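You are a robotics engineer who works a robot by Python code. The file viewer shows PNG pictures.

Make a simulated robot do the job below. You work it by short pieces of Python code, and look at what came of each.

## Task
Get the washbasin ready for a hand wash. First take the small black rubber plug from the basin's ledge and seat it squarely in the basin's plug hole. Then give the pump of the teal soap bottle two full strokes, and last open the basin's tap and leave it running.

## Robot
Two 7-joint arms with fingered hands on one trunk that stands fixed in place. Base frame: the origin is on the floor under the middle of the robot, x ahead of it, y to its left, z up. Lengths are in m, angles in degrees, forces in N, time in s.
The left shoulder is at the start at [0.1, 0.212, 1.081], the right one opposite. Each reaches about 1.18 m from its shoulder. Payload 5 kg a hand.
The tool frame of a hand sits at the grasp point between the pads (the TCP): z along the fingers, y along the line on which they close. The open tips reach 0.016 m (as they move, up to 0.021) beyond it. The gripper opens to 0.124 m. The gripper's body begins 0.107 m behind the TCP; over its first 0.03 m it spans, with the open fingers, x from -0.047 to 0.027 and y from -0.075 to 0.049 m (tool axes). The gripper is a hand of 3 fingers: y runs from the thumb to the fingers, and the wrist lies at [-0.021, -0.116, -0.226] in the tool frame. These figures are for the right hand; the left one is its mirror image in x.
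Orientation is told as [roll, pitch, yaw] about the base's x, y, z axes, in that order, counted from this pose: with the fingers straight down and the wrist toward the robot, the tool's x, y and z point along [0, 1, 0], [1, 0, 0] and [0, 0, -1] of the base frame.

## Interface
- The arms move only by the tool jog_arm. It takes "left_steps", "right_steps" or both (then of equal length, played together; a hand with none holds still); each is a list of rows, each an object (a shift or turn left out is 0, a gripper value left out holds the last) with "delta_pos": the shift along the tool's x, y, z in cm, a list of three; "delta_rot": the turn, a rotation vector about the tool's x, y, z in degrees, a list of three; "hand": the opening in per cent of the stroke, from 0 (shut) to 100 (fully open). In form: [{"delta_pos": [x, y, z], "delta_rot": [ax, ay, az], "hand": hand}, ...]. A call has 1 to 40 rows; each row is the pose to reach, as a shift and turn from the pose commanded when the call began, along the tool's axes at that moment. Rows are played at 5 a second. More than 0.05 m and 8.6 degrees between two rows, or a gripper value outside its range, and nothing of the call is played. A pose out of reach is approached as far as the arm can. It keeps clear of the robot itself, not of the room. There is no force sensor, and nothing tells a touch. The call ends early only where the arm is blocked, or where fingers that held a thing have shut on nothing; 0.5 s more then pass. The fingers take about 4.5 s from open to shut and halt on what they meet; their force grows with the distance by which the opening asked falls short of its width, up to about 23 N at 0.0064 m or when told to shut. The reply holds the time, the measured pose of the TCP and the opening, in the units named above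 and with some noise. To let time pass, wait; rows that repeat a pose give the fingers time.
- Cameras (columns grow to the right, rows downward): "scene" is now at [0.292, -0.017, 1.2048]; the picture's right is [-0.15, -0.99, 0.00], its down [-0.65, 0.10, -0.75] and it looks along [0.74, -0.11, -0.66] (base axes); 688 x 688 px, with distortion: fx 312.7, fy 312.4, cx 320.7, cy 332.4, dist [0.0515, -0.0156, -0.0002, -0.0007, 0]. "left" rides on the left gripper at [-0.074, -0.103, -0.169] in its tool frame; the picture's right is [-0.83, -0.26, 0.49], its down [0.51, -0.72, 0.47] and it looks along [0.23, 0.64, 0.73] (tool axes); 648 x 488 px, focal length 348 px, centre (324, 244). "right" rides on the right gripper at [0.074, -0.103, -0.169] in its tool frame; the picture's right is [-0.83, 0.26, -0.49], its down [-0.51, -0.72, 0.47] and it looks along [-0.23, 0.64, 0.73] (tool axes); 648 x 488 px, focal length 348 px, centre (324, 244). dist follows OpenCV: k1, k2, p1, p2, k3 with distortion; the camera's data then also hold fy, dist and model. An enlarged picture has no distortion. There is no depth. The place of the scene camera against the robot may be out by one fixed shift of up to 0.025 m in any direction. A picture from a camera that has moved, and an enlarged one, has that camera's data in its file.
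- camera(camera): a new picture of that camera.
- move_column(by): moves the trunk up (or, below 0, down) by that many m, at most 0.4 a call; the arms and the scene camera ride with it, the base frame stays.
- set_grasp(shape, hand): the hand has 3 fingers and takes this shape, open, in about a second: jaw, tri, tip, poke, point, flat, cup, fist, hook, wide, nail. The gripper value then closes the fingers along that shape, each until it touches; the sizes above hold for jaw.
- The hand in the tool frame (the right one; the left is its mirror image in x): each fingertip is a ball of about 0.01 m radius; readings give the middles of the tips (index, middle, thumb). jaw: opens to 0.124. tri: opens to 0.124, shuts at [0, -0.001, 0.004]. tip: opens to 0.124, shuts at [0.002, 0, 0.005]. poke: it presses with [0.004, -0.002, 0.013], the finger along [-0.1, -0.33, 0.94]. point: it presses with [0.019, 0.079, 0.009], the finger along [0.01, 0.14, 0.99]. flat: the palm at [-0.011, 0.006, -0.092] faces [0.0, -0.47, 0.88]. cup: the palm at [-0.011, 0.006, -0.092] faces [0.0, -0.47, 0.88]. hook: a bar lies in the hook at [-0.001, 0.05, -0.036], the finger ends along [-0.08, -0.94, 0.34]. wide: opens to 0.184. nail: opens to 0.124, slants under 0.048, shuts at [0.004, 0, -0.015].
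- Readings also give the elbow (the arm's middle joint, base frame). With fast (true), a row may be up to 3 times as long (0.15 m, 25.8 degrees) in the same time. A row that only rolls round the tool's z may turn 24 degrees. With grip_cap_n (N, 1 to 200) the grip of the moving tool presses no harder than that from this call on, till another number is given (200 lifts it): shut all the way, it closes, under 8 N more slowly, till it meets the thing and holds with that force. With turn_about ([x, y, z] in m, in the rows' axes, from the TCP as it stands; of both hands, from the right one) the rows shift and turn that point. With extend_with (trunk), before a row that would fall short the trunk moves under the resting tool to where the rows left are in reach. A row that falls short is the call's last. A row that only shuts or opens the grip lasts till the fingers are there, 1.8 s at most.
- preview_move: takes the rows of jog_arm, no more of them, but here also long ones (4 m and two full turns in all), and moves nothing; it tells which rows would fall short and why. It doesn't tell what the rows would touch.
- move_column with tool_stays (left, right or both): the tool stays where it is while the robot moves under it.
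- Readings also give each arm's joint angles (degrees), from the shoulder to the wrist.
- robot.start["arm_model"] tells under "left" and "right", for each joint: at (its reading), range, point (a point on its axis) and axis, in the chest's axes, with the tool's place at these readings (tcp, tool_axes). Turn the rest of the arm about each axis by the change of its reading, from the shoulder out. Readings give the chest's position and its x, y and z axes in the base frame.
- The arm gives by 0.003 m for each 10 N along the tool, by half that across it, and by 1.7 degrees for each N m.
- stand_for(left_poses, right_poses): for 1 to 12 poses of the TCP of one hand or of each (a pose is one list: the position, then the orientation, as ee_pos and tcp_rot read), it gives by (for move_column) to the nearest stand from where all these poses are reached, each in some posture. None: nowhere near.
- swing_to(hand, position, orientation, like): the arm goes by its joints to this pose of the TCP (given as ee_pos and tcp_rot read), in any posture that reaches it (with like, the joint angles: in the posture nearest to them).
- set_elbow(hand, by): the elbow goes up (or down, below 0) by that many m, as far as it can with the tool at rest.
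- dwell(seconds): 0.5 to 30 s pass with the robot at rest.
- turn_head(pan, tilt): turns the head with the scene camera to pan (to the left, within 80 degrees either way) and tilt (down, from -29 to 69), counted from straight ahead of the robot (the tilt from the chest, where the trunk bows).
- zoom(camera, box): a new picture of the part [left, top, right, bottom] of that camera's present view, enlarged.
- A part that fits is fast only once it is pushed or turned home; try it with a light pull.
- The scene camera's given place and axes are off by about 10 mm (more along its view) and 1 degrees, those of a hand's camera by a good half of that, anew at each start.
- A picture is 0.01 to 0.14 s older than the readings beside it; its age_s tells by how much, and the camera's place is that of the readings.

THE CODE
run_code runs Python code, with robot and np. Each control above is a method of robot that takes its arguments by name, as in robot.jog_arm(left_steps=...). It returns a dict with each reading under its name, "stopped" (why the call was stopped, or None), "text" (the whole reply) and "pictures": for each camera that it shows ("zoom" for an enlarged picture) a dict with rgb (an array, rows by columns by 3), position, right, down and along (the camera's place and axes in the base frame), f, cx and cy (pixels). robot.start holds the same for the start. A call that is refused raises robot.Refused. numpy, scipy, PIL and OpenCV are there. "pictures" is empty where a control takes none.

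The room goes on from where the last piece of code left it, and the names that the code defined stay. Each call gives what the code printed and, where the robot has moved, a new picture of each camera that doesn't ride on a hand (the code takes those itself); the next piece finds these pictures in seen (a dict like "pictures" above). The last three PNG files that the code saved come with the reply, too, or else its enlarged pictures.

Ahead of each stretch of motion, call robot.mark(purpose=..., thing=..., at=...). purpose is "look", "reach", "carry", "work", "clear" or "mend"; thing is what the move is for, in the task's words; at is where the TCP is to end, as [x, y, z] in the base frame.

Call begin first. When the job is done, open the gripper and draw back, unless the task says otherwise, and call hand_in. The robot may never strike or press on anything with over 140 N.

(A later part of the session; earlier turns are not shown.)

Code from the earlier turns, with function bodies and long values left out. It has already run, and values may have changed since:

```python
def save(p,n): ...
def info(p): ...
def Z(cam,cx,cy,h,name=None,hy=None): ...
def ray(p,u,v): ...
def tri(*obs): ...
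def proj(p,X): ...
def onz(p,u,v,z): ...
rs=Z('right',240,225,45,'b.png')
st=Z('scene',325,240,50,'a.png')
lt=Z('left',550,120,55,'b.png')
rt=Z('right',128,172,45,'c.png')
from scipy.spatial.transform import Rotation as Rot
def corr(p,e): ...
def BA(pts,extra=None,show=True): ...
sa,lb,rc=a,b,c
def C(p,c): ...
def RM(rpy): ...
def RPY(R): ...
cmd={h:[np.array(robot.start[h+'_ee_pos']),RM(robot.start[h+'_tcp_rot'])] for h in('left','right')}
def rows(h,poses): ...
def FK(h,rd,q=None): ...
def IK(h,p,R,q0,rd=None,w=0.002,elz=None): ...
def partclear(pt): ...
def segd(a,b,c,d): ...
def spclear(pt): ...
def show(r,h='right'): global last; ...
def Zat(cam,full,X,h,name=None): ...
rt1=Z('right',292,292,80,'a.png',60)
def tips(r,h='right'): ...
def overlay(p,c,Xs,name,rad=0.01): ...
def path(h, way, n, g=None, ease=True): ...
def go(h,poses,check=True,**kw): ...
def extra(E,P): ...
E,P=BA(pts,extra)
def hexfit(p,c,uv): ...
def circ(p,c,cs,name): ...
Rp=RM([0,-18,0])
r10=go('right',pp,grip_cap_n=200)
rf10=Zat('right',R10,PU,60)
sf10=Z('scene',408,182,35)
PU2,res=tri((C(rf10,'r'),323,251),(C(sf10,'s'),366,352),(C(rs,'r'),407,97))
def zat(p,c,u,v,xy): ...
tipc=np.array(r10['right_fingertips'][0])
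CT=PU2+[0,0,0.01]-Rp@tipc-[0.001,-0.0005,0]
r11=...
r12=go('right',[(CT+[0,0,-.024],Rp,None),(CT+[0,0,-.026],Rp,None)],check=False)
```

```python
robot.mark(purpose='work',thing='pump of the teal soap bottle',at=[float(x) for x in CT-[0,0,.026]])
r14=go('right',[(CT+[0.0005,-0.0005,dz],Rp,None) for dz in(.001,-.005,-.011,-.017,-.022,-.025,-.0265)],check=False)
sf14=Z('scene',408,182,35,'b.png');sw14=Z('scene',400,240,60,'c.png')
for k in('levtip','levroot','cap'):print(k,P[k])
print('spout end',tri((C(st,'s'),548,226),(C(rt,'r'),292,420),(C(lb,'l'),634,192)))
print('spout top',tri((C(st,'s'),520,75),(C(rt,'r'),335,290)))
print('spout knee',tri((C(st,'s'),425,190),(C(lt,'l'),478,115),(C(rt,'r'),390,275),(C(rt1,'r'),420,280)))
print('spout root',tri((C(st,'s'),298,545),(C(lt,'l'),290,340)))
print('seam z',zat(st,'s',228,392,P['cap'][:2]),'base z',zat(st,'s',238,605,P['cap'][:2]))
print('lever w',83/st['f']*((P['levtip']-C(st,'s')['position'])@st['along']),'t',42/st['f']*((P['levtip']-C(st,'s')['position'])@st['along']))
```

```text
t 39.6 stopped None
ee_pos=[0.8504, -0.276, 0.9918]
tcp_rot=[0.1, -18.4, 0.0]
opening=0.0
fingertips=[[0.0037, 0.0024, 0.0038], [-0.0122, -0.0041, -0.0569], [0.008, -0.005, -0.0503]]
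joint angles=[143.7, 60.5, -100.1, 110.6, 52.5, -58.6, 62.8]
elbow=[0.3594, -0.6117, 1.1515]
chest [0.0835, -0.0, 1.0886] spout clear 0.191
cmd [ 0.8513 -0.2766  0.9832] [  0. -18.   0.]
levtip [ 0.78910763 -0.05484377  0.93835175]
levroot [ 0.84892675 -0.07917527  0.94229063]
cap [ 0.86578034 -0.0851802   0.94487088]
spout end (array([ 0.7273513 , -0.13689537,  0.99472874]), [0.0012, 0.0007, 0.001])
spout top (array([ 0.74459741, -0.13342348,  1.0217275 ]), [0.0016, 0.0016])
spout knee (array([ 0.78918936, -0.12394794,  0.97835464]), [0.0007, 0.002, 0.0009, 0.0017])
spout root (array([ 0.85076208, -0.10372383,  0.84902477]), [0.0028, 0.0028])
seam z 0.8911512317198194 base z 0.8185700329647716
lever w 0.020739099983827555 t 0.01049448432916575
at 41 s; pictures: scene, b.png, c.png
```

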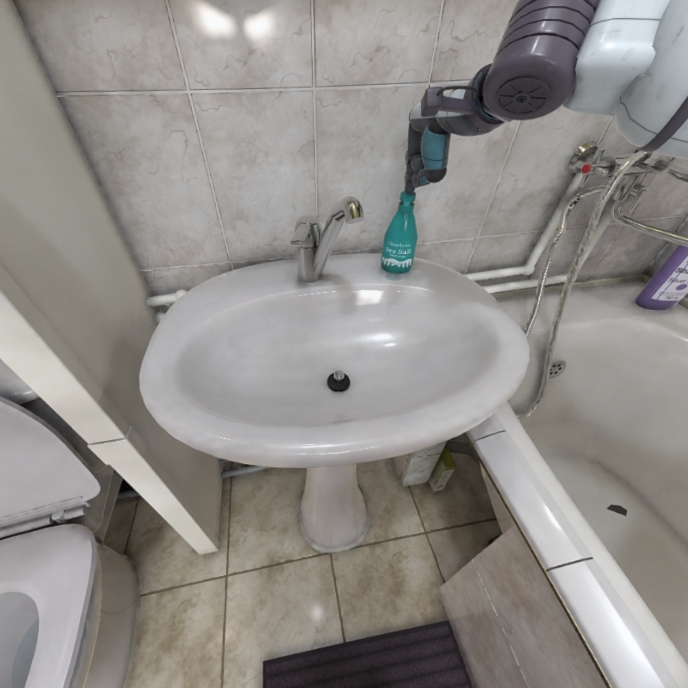

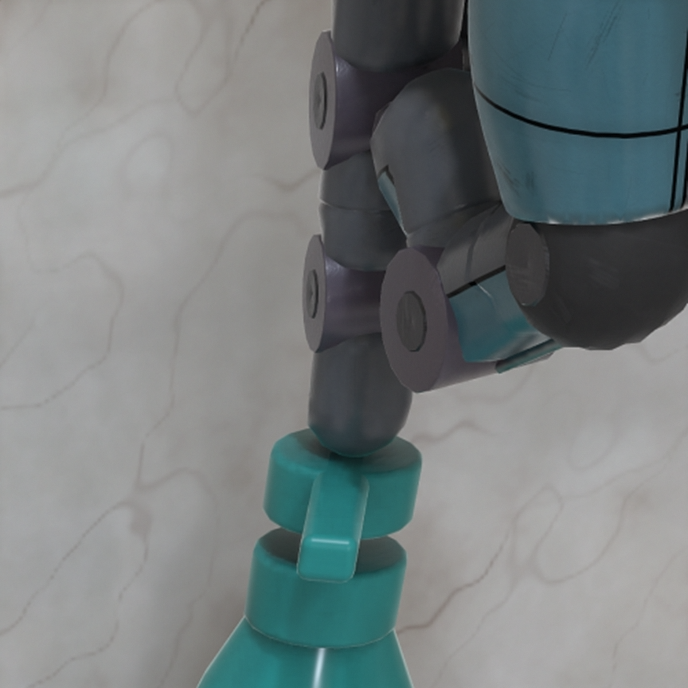

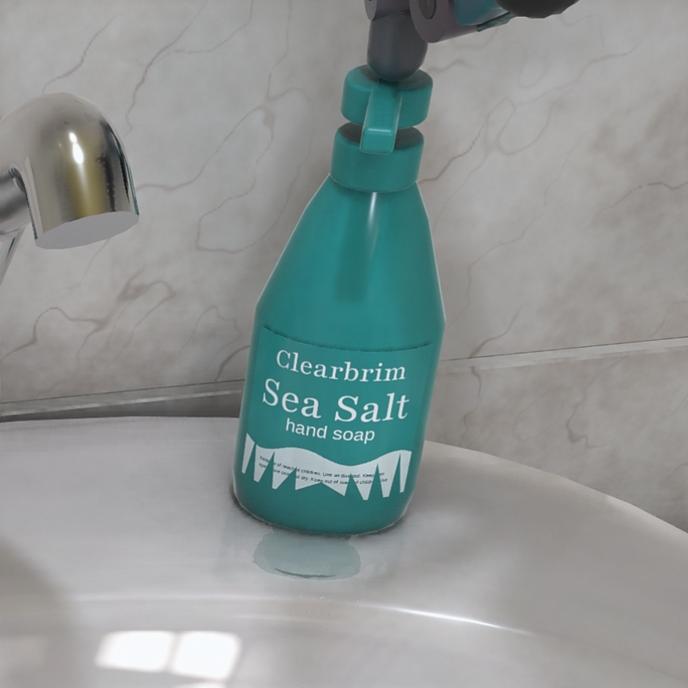

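```python
robot.mark(purpose='clear',thing='pump of the teal soap bottle',at=[0.75,-0.21,1.11])
pp=[(CT+[0,0,dz],Rp,None) for dz in(-.021,-.012,-.001,.012)]
cmd0=cmd['right'];cmd['right']=[pp[-1][0],Rp]
pp+=path('right',[(CT+[-0.012,0.003,0.045],Rp),([0.75,-0.21,1.11],[0,-29,-8])],8,ease=False);cmd['right']=cmd0
r15=go('right',pp)
sw15=Z('scene',400,230,60,'c.png')
LT=P['levtip'].copy();al=np.r_[(P['cap']-LT)[:2],0];Ll=np.linalg.norm(al);al/=Ll;lat=np.array([-al[1],al[0],0]);up=np.array([0,0,1.])
Rt=RM([0,-52,-24]);th=np.array([0,-0.038,0.003])
pre=LT-0.025*al-0.026*up-Rt@th;print(pre,Ll)
pp=path('right',[([0.72,-0.06,1.075],[0,-40,-18]),(pre-0.03*al+0.04*up+0.01*lat,[0,-49,-23]),(pre,Rt)],16,g=(100,45,0.85))
spout=[np.array([0.851,-0.104,0.85]),np.array([0.789,-0.124,0.978]),np.array([0.745,-0.133,1.01]),np.array([0.727,-0.137,0.995])]
q=np.array(r15['right_joint angles'])
for p,R,g in pp:
    q,pt,e=IK('right',p,R,q);w=g/100*0.062+0.01
    segs=[([0,-w,0.003],[0,-0.05,-0.12]),([-0.016,w,0.004],[-0.025,0.03+w*.7,-0.04]),([-0.025,0.03+w*.7,-0.04],[-0.025,0.02,-0.11]),([-0.03,0.02,-0.11],[-0.03,-0.06,-0.15])]
    d=min(segd(p+R@a,p+R@b,spout[j],spout[j+1]) for a,b in segs for j in range(3))
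    dl=min(segd(p+R@a,p+R@b,LT,P['cap']) for a,b in segs)
    print(np.round(p,3),np.round(q),np.round(pt[3],2),round(e,3),round(spclear(pt),3),round(d,3),round(dl,3))
print(robot.preview_move(right_steps=rows('right',pp+[(pre+0.07*al+0.05*up,Rt,45)]))['text'])
```

```text
t 44.1 stopped None
ee_pos=[0.75, -0.2101, 1.1099]
tcp_rot=[0.1, -29.3, -7.9]
opening=0.0
fingertips=[[0.0045, -0.0004, 0.0034], [-0.0122, -0.0041, -0.0569], [0.008, -0.005, -0.0503]]
joint angles=[151.4, 58.8, -93.3, 127.9, 46.3, -81.3, 79.4]
elbow=[0.3561, -0.6005, 1.1888]
chest [0.0846, -0.0005, 1.0877] spout clear 0.255
cmd [ 0.75 -0.21  1.11] [  0. -29.  -8.]
[ 0.78507396 -0.05420014  0.94414314] 0.08245607676408762
[ 0.745 -0.197  1.11 ] [151.  57. -93. 128.  46. -84.  82.] [ 0.37 -0.59  1.2 ] 0.0 0.263 0.101 0.215
[ 0.739 -0.179  1.109] [151.  54. -93. 129.  45. -87.  85.] [ 0.38 -0.58  1.2 ] 0.0 0.261 0.094 0.205
[ 0.733 -0.158  1.107] [151.  51. -94. 130.  43. -90.  88.] [ 0.4  -0.56  1.21] 0.0 0.26 0.089 0.195
[ 0.728 -0.135  1.104] [151.  48. -94. 131.  42. -94.  92.] [ 0.42 -0.54  1.22] 0.0 0.259 0.088 0.184
[ 0.724 -0.112  1.099] [151.  44. -95. 131.  40. -98.  95.] [ 0.44 -0.52  1.22] 0.0 0.259 0.09 0.173
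[ 0.721 -0.092  1.093] [ 150.   40.  -96.  131.   38. -102.   98.] [ 0.46 -0.49  1.23] 0.0 0.259 0.096 0.164
[ 0.72  -0.074  1.085] [ 150.   37.  -97.  131.   36. -106.  101.] [ 0.47 -0.47  1.23] 0.0 0.259 0.102 0.155
[ 0.72  -0.061  1.076] [ 149.   34.  -98.  131.   34. -109.  104.] [ 0.49 -0.45  1.23] 0.0 0.258 0.106 0.147
[ 0.723 -0.052  1.062] [ 148.   31. -100.  130.   31. -112.  106.] [ 0.5  -0.43  1.22] 0.0 0.252 0.099 0.134
[ 0.732 -0.043  1.041] [ 146.   29. -103.  129.   28. -114.  108.] [ 0.51 -0.41  1.21] 0.0 0.239 0.088 0.112
[ 0.744 -0.038  1.017] [ 145.   26. -106.  127.   24. -115.  111.] [ 0.52 -0.39  1.21] 0.0 0.225 0.08 0.089
[ 0.755 -0.034  0.995] [ 146.   24. -111.  125.   23. -115.  115.] [ 0.53 -0.38  1.21] 0.0 0.212 0.074 0.07
[ 0.764 -0.035  0.978] [ 145.   23. -114.  123.   22. -115.  118.] [ 0.54 -0.37  1.21] 0.0 0.198 0.069 0.055
[ 0.773 -0.04   0.964] [ 144.   22. -116.  122.   20. -115.  119.] [ 0.54 -0.36  1.2 ] 0.0 0.185 0.059 0.044
[ 0.78  -0.048  0.952] [ 144.   23. -118.  122.   18. -115.  119.] [ 0.54 -0.37  1.19] 0.0 0.175 0.05 0.037
[ 0.785 -0.054  0.944] [ 143.   23. -119.  121.   17. -114.  120.] [ 0.54 -0.37  1.19] 0.0 0.168 0.043 0.036
every row is in reach
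right fingertips at the last pose, as now bent (base frame): [[0.855, -0.077, 0.992], [0.802, -0.073, 1.025], [0.815, -0.055, 1.021]]
at 44 s; pictures: scene, c.png
```

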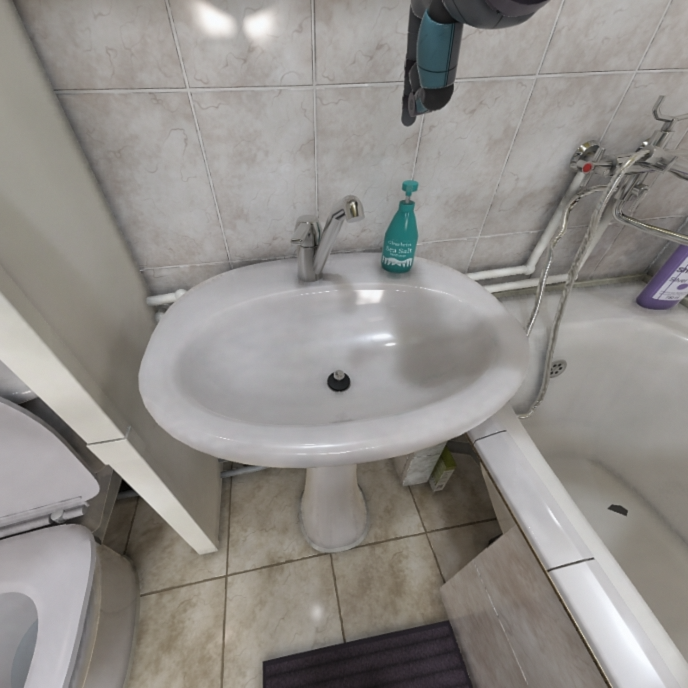

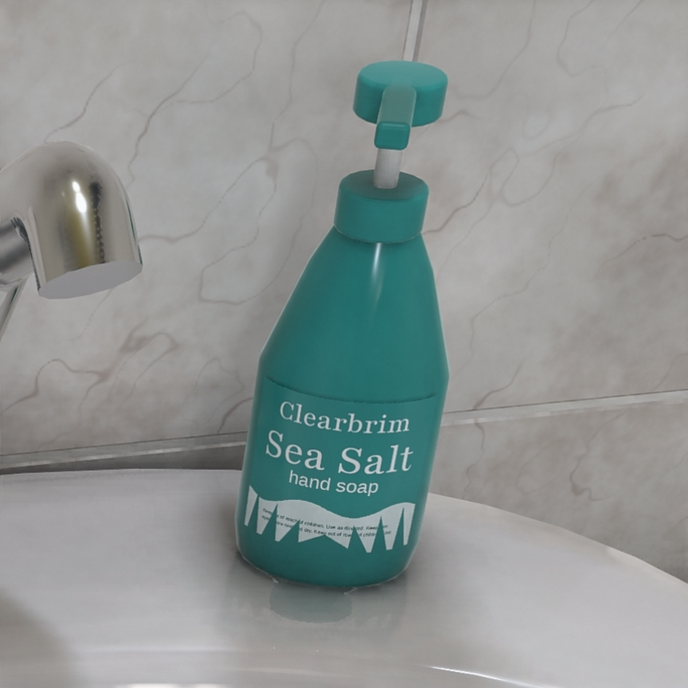

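```python
Rt=RM([0,-50,-22]);pre=LT-0.022*al-0.026*up+0.001*lat-Rt@th
robot.mark(purpose='reach',thing="basin's tap",at=[float(x) for x in pre])
r=robot.set_grasp(shape='jaw',hand='right');show(r)
pp=path('right',[([0.72,-0.06,1.075],[0,-39,-16]),(pre-0.03*al+0.04*up+0.01*lat,[0,-47,-20]),(pre,Rt)],16,g=(95,45,0.85))
r16=go('right',pp)
R16=robot.camera(camera='right')['pictures']['right'];overlay(R16,'r',list(tips(r16))+[LT],'a.png')
sf16=Z('scene',305,230,60);overlay(sf16,'s',list(tips(r16))+[LT],'b.png')
lf16=Z('left',545,125,80,'c.png',60)
```

```text
t 45.0 stopped None
ee_pos=[0.7503, -0.2104, 1.1097]
tcp_rot=[-0.1, -29.0, -7.8]
opening=0.1167
fingertips=[[0.0068, 0.0666, 0.0045], [-0.0159, 0.0672, 0.0058], [-0.0002, -0.068, 0.0037]]
joint angles=[151.4, 58.7, -93.3, 127.7, 46.6, -81.3, 79.1]
elbow=[0.3542, -0.6017, 1.1897]
chest [0.0846, -0.0008, 1.0879] spout clear 0.266
t 49.1 stopped None
ee_pos=[0.7903, -0.054, 0.9449]
tcp_rot=[0.0, -49.8, -22.0]
opening=0.0555
fingertips=[[0.0086, 0.0376, 0.0055], [-0.0149, 0.0367, 0.0051], [-0.0001, -0.0393, 0.0039]]
joint angles=[138.8, 26.5, -113.1, 121.5, 12.7, -111.8, 113.7]
elbow=[0.5347, -0.3953, 1.158]
chest [0.0852, -0.0006, 1.0877] spout clear 0.162
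cmd [ 0.7895 -0.0541  0.9434] [ -0. -50. -22.]
at 49 s; pictures: scene, a.png, b.png, c.png
```

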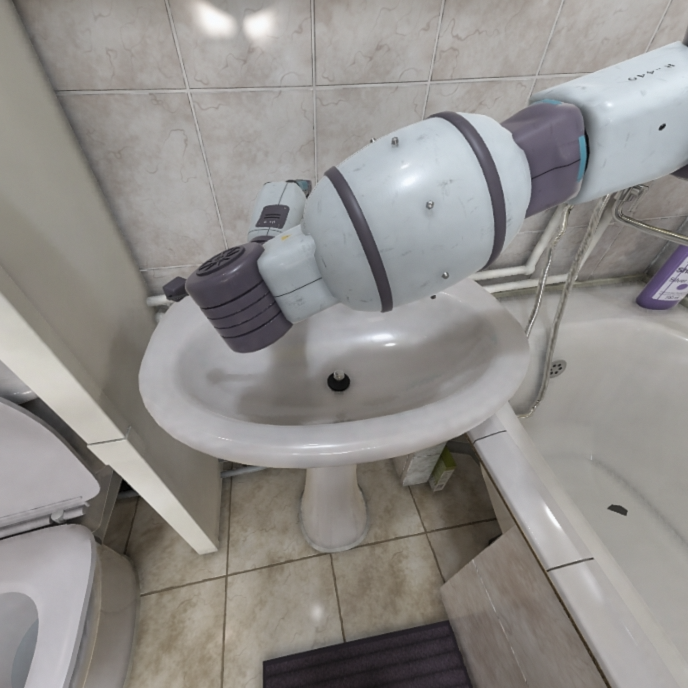

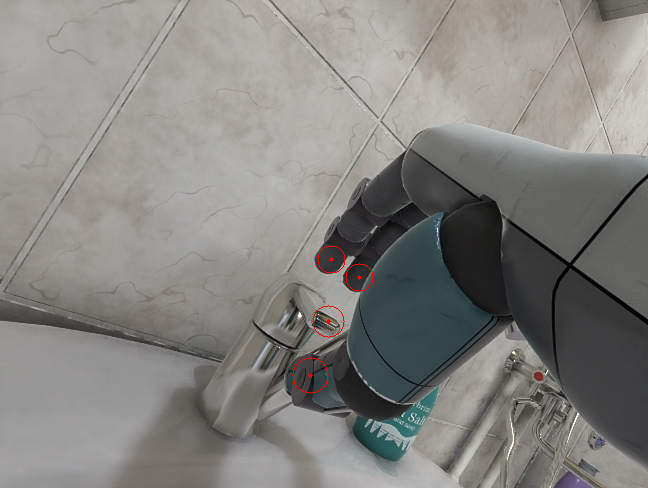

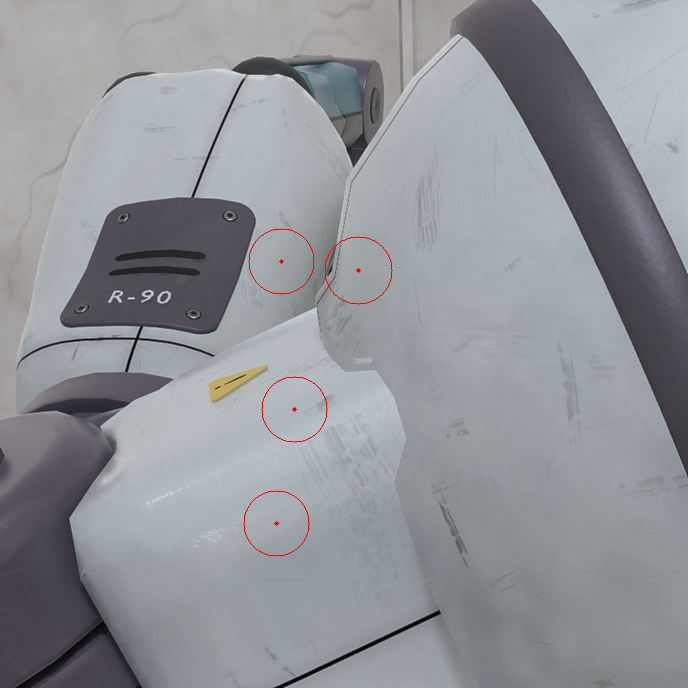

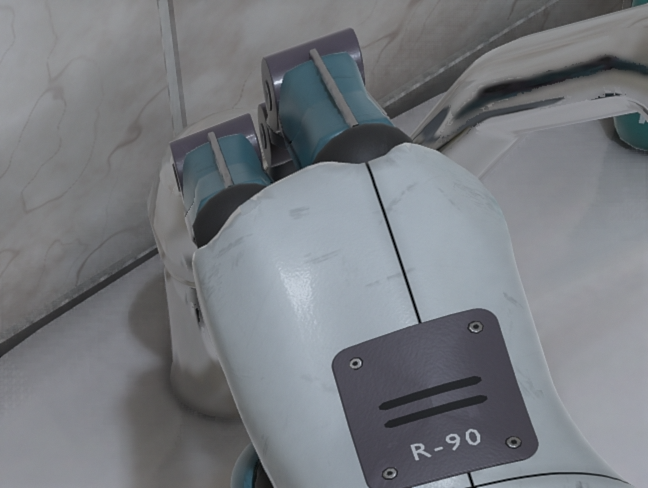

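```python
th=np.array(r16['right_fingertips'][2])
HG=np.r_[P['cap'][:2],0.905]
def arc(X,deg): return HG+Rot.from_rotvec(lat*np.radians(deg)).apply(X-HG)
B0=LT+0.012*al-0.016*up+0.001*lat
print([np.round(arc(B0,a),4) for a in(0,15,30)])
robot.mark(purpose='work',thing="basin's tap",at=[float(x) for x in arc(B0,16)-Rt@th])
pp=path('right',[(B0-0.008*al-0.009*up-Rt@th,Rt),(B0-0.001*up-Rt@th,Rt)],5,ease=False)+[(arc(B0,a)-Rt@th,Rt,None) for a in(2.5,5.5,8.5,11.5,14,16)]
r17=go('right',pp)
rf17=Z('right',290,345,160,None,120);overlay(rf17,'r',[tips(r17)[2],LT,arc(LT,16)],'a.png',0.005)
R17=robot.camera(camera='right')['pictures']['right'];save(R17,'b.png')
L17=robot.camera(camera='left')['pictures']['left'];save(L17,'c.png')
```

```text
[array([ 0.8006, -0.0583,  0.9224]), array([ 0.807 , -0.0609,  0.94  ]), array([ 0.8175, -0.065 ,  0.9553])]
t 51.7 stopped None
ee_pos=[0.8287, -0.0678, 0.972]
tcp_rot=[0.0, -49.8, -21.8]
opening=0.0551
fingertips=[[0.0086, 0.0376, 0.0055], [-0.0149, 0.0367, 0.0051], [0.0006, -0.0387, 0.0043]]
joint angles=[141.0, 28.6, -111.9, 117.8, 13.6, -105.9, 110.7]
elbow=[0.5263, -0.4096, 1.17]
chest [0.085, 0.0002, 1.0882] spout clear 0.136
cmd [ 0.8283 -0.0693  0.9737] [ -0. -50. -22.]
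at 54 s; pictures: scene, a.png, b.png, c.png
```

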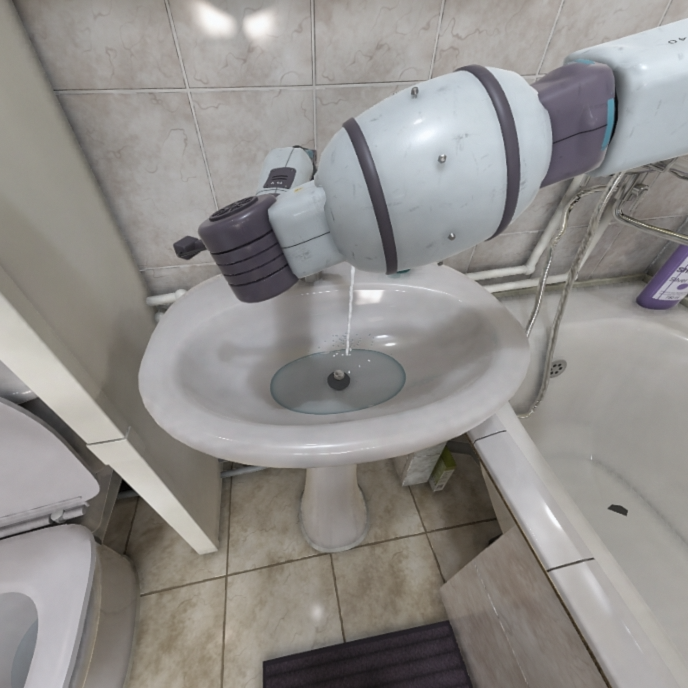

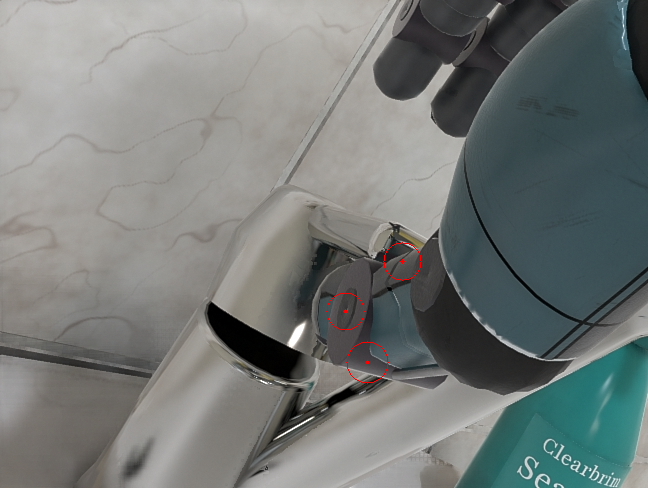

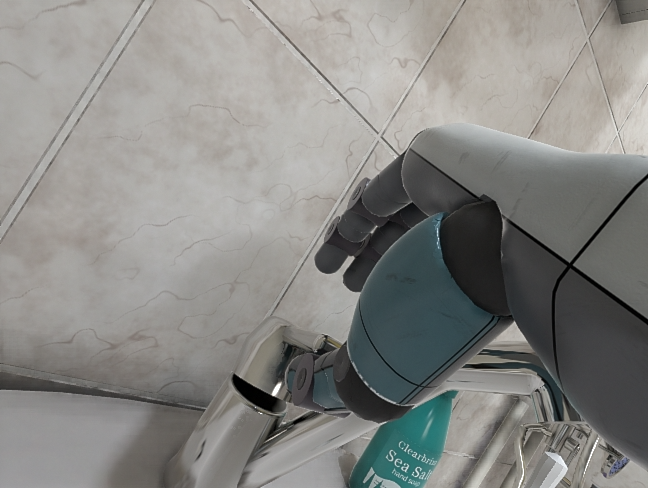

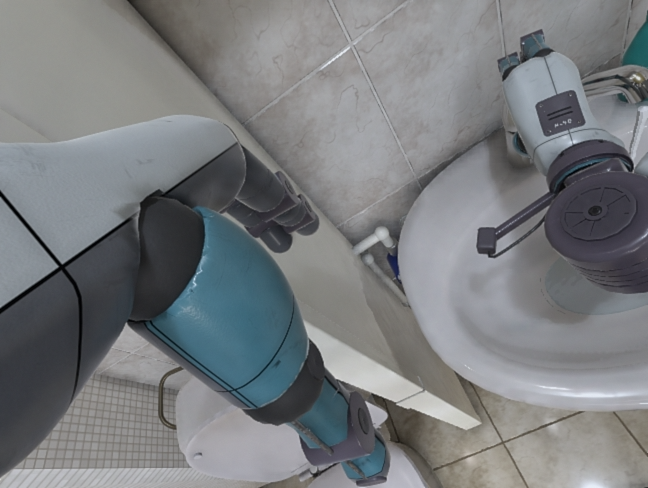

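```python
robot.mark(purpose='work',thing="basin's tap",at=[float(x) for x in arc(B0,21)-Rt@th])
r18=go('right',[(arc(B0,a)-Rt@th,Rt,None) for a in(18.5,21)],check=False)
p=cmd['right'][0];END=[0.66,-0.27,1.17]
robot.mark(purpose='clear',thing="basin's tap",at=END)
pp=path('right',[(p-0.012*al-0.006*up,Rt),(p-0.05*al-0.002*up+0.003*lat,Rt),([0.73,-0.05,1.08],[0,-40,-16]),(END,[0,-20,0])],20,g=(45,70))
r19=go('right',pp)
sf19=Z('scene',335,305,125,'a.png')
```

```text
t 55.1 stopped None
ee_pos=[0.8324, -0.0704, 0.9788]
tcp_rot=[0.1, -49.8, -22.1]
opening=0.0571
fingertips=[[0.0086, 0.0376, 0.0055], [-0.0149, 0.0367, 0.0051], [-0.0003, -0.0412, 0.0039]]
joint angles=[141.3, 28.9, -111.5, 117.6, 13.8, -105.4, 110.1]
elbow=[0.5254, -0.415, 1.1709]
chest [0.085, 0.0002, 1.0882] spout clear 0.134
cmd [ 0.8315 -0.0706  0.9791] [ -0. -50. -22.]
t 59.6 stopped None
ee_pos=[0.6598, -0.2694, 1.1708]
tcp_rot=[-0.1, -19.9, 0.1]
opening=0.0847
fingertips=[[0.0083, 0.0529, 0.0049], [-0.0164, 0.0528, 0.005], [0.0, -0.0534, 0.0024]]
joint angles=[148.2, 69.3, -74.0, 128.5, 69.8, -84.0, 58.3]
elbow=[0.2865, -0.6474, 1.1577]
chest [0.0847, 0.0001, 1.0884] spout clear 0.394
cmd [ 0.66 -0.27  1.17] [  0. -20.  -0.]
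at 60 s; pictures: scene, a.png
```

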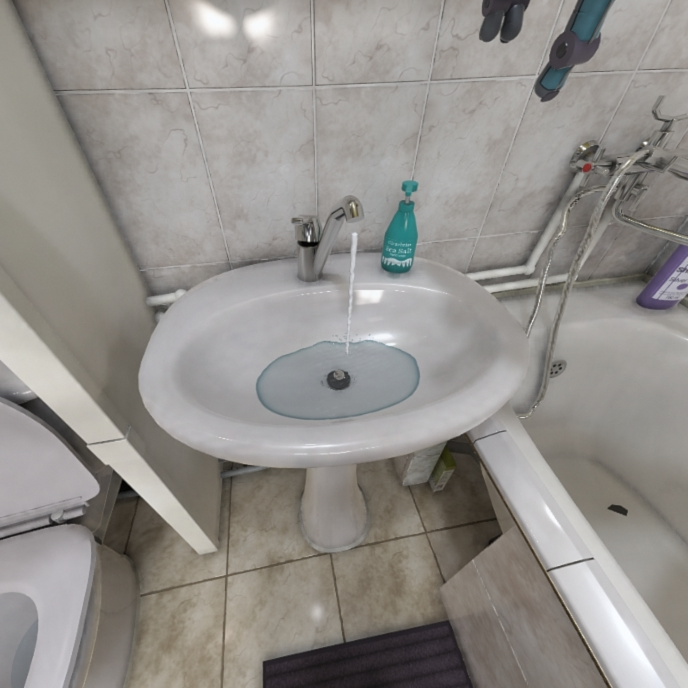

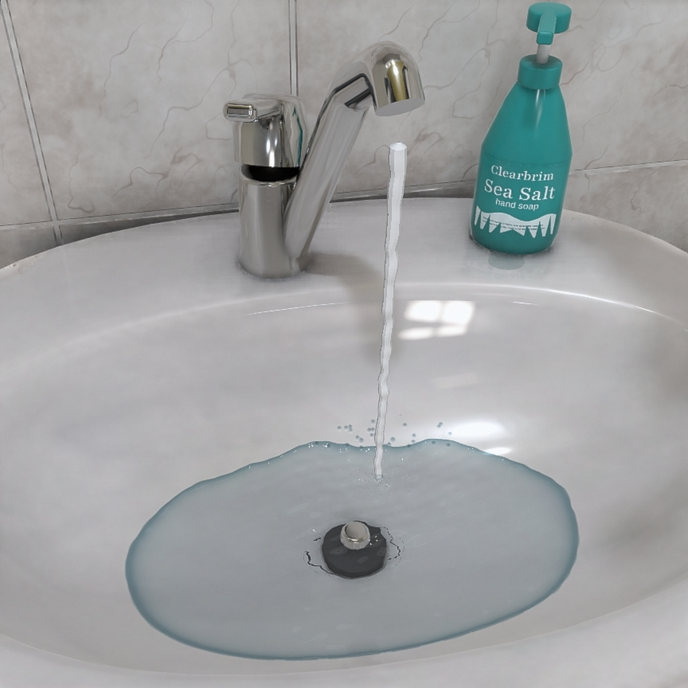

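Request:
hand_in()

```text
Handed in.
```

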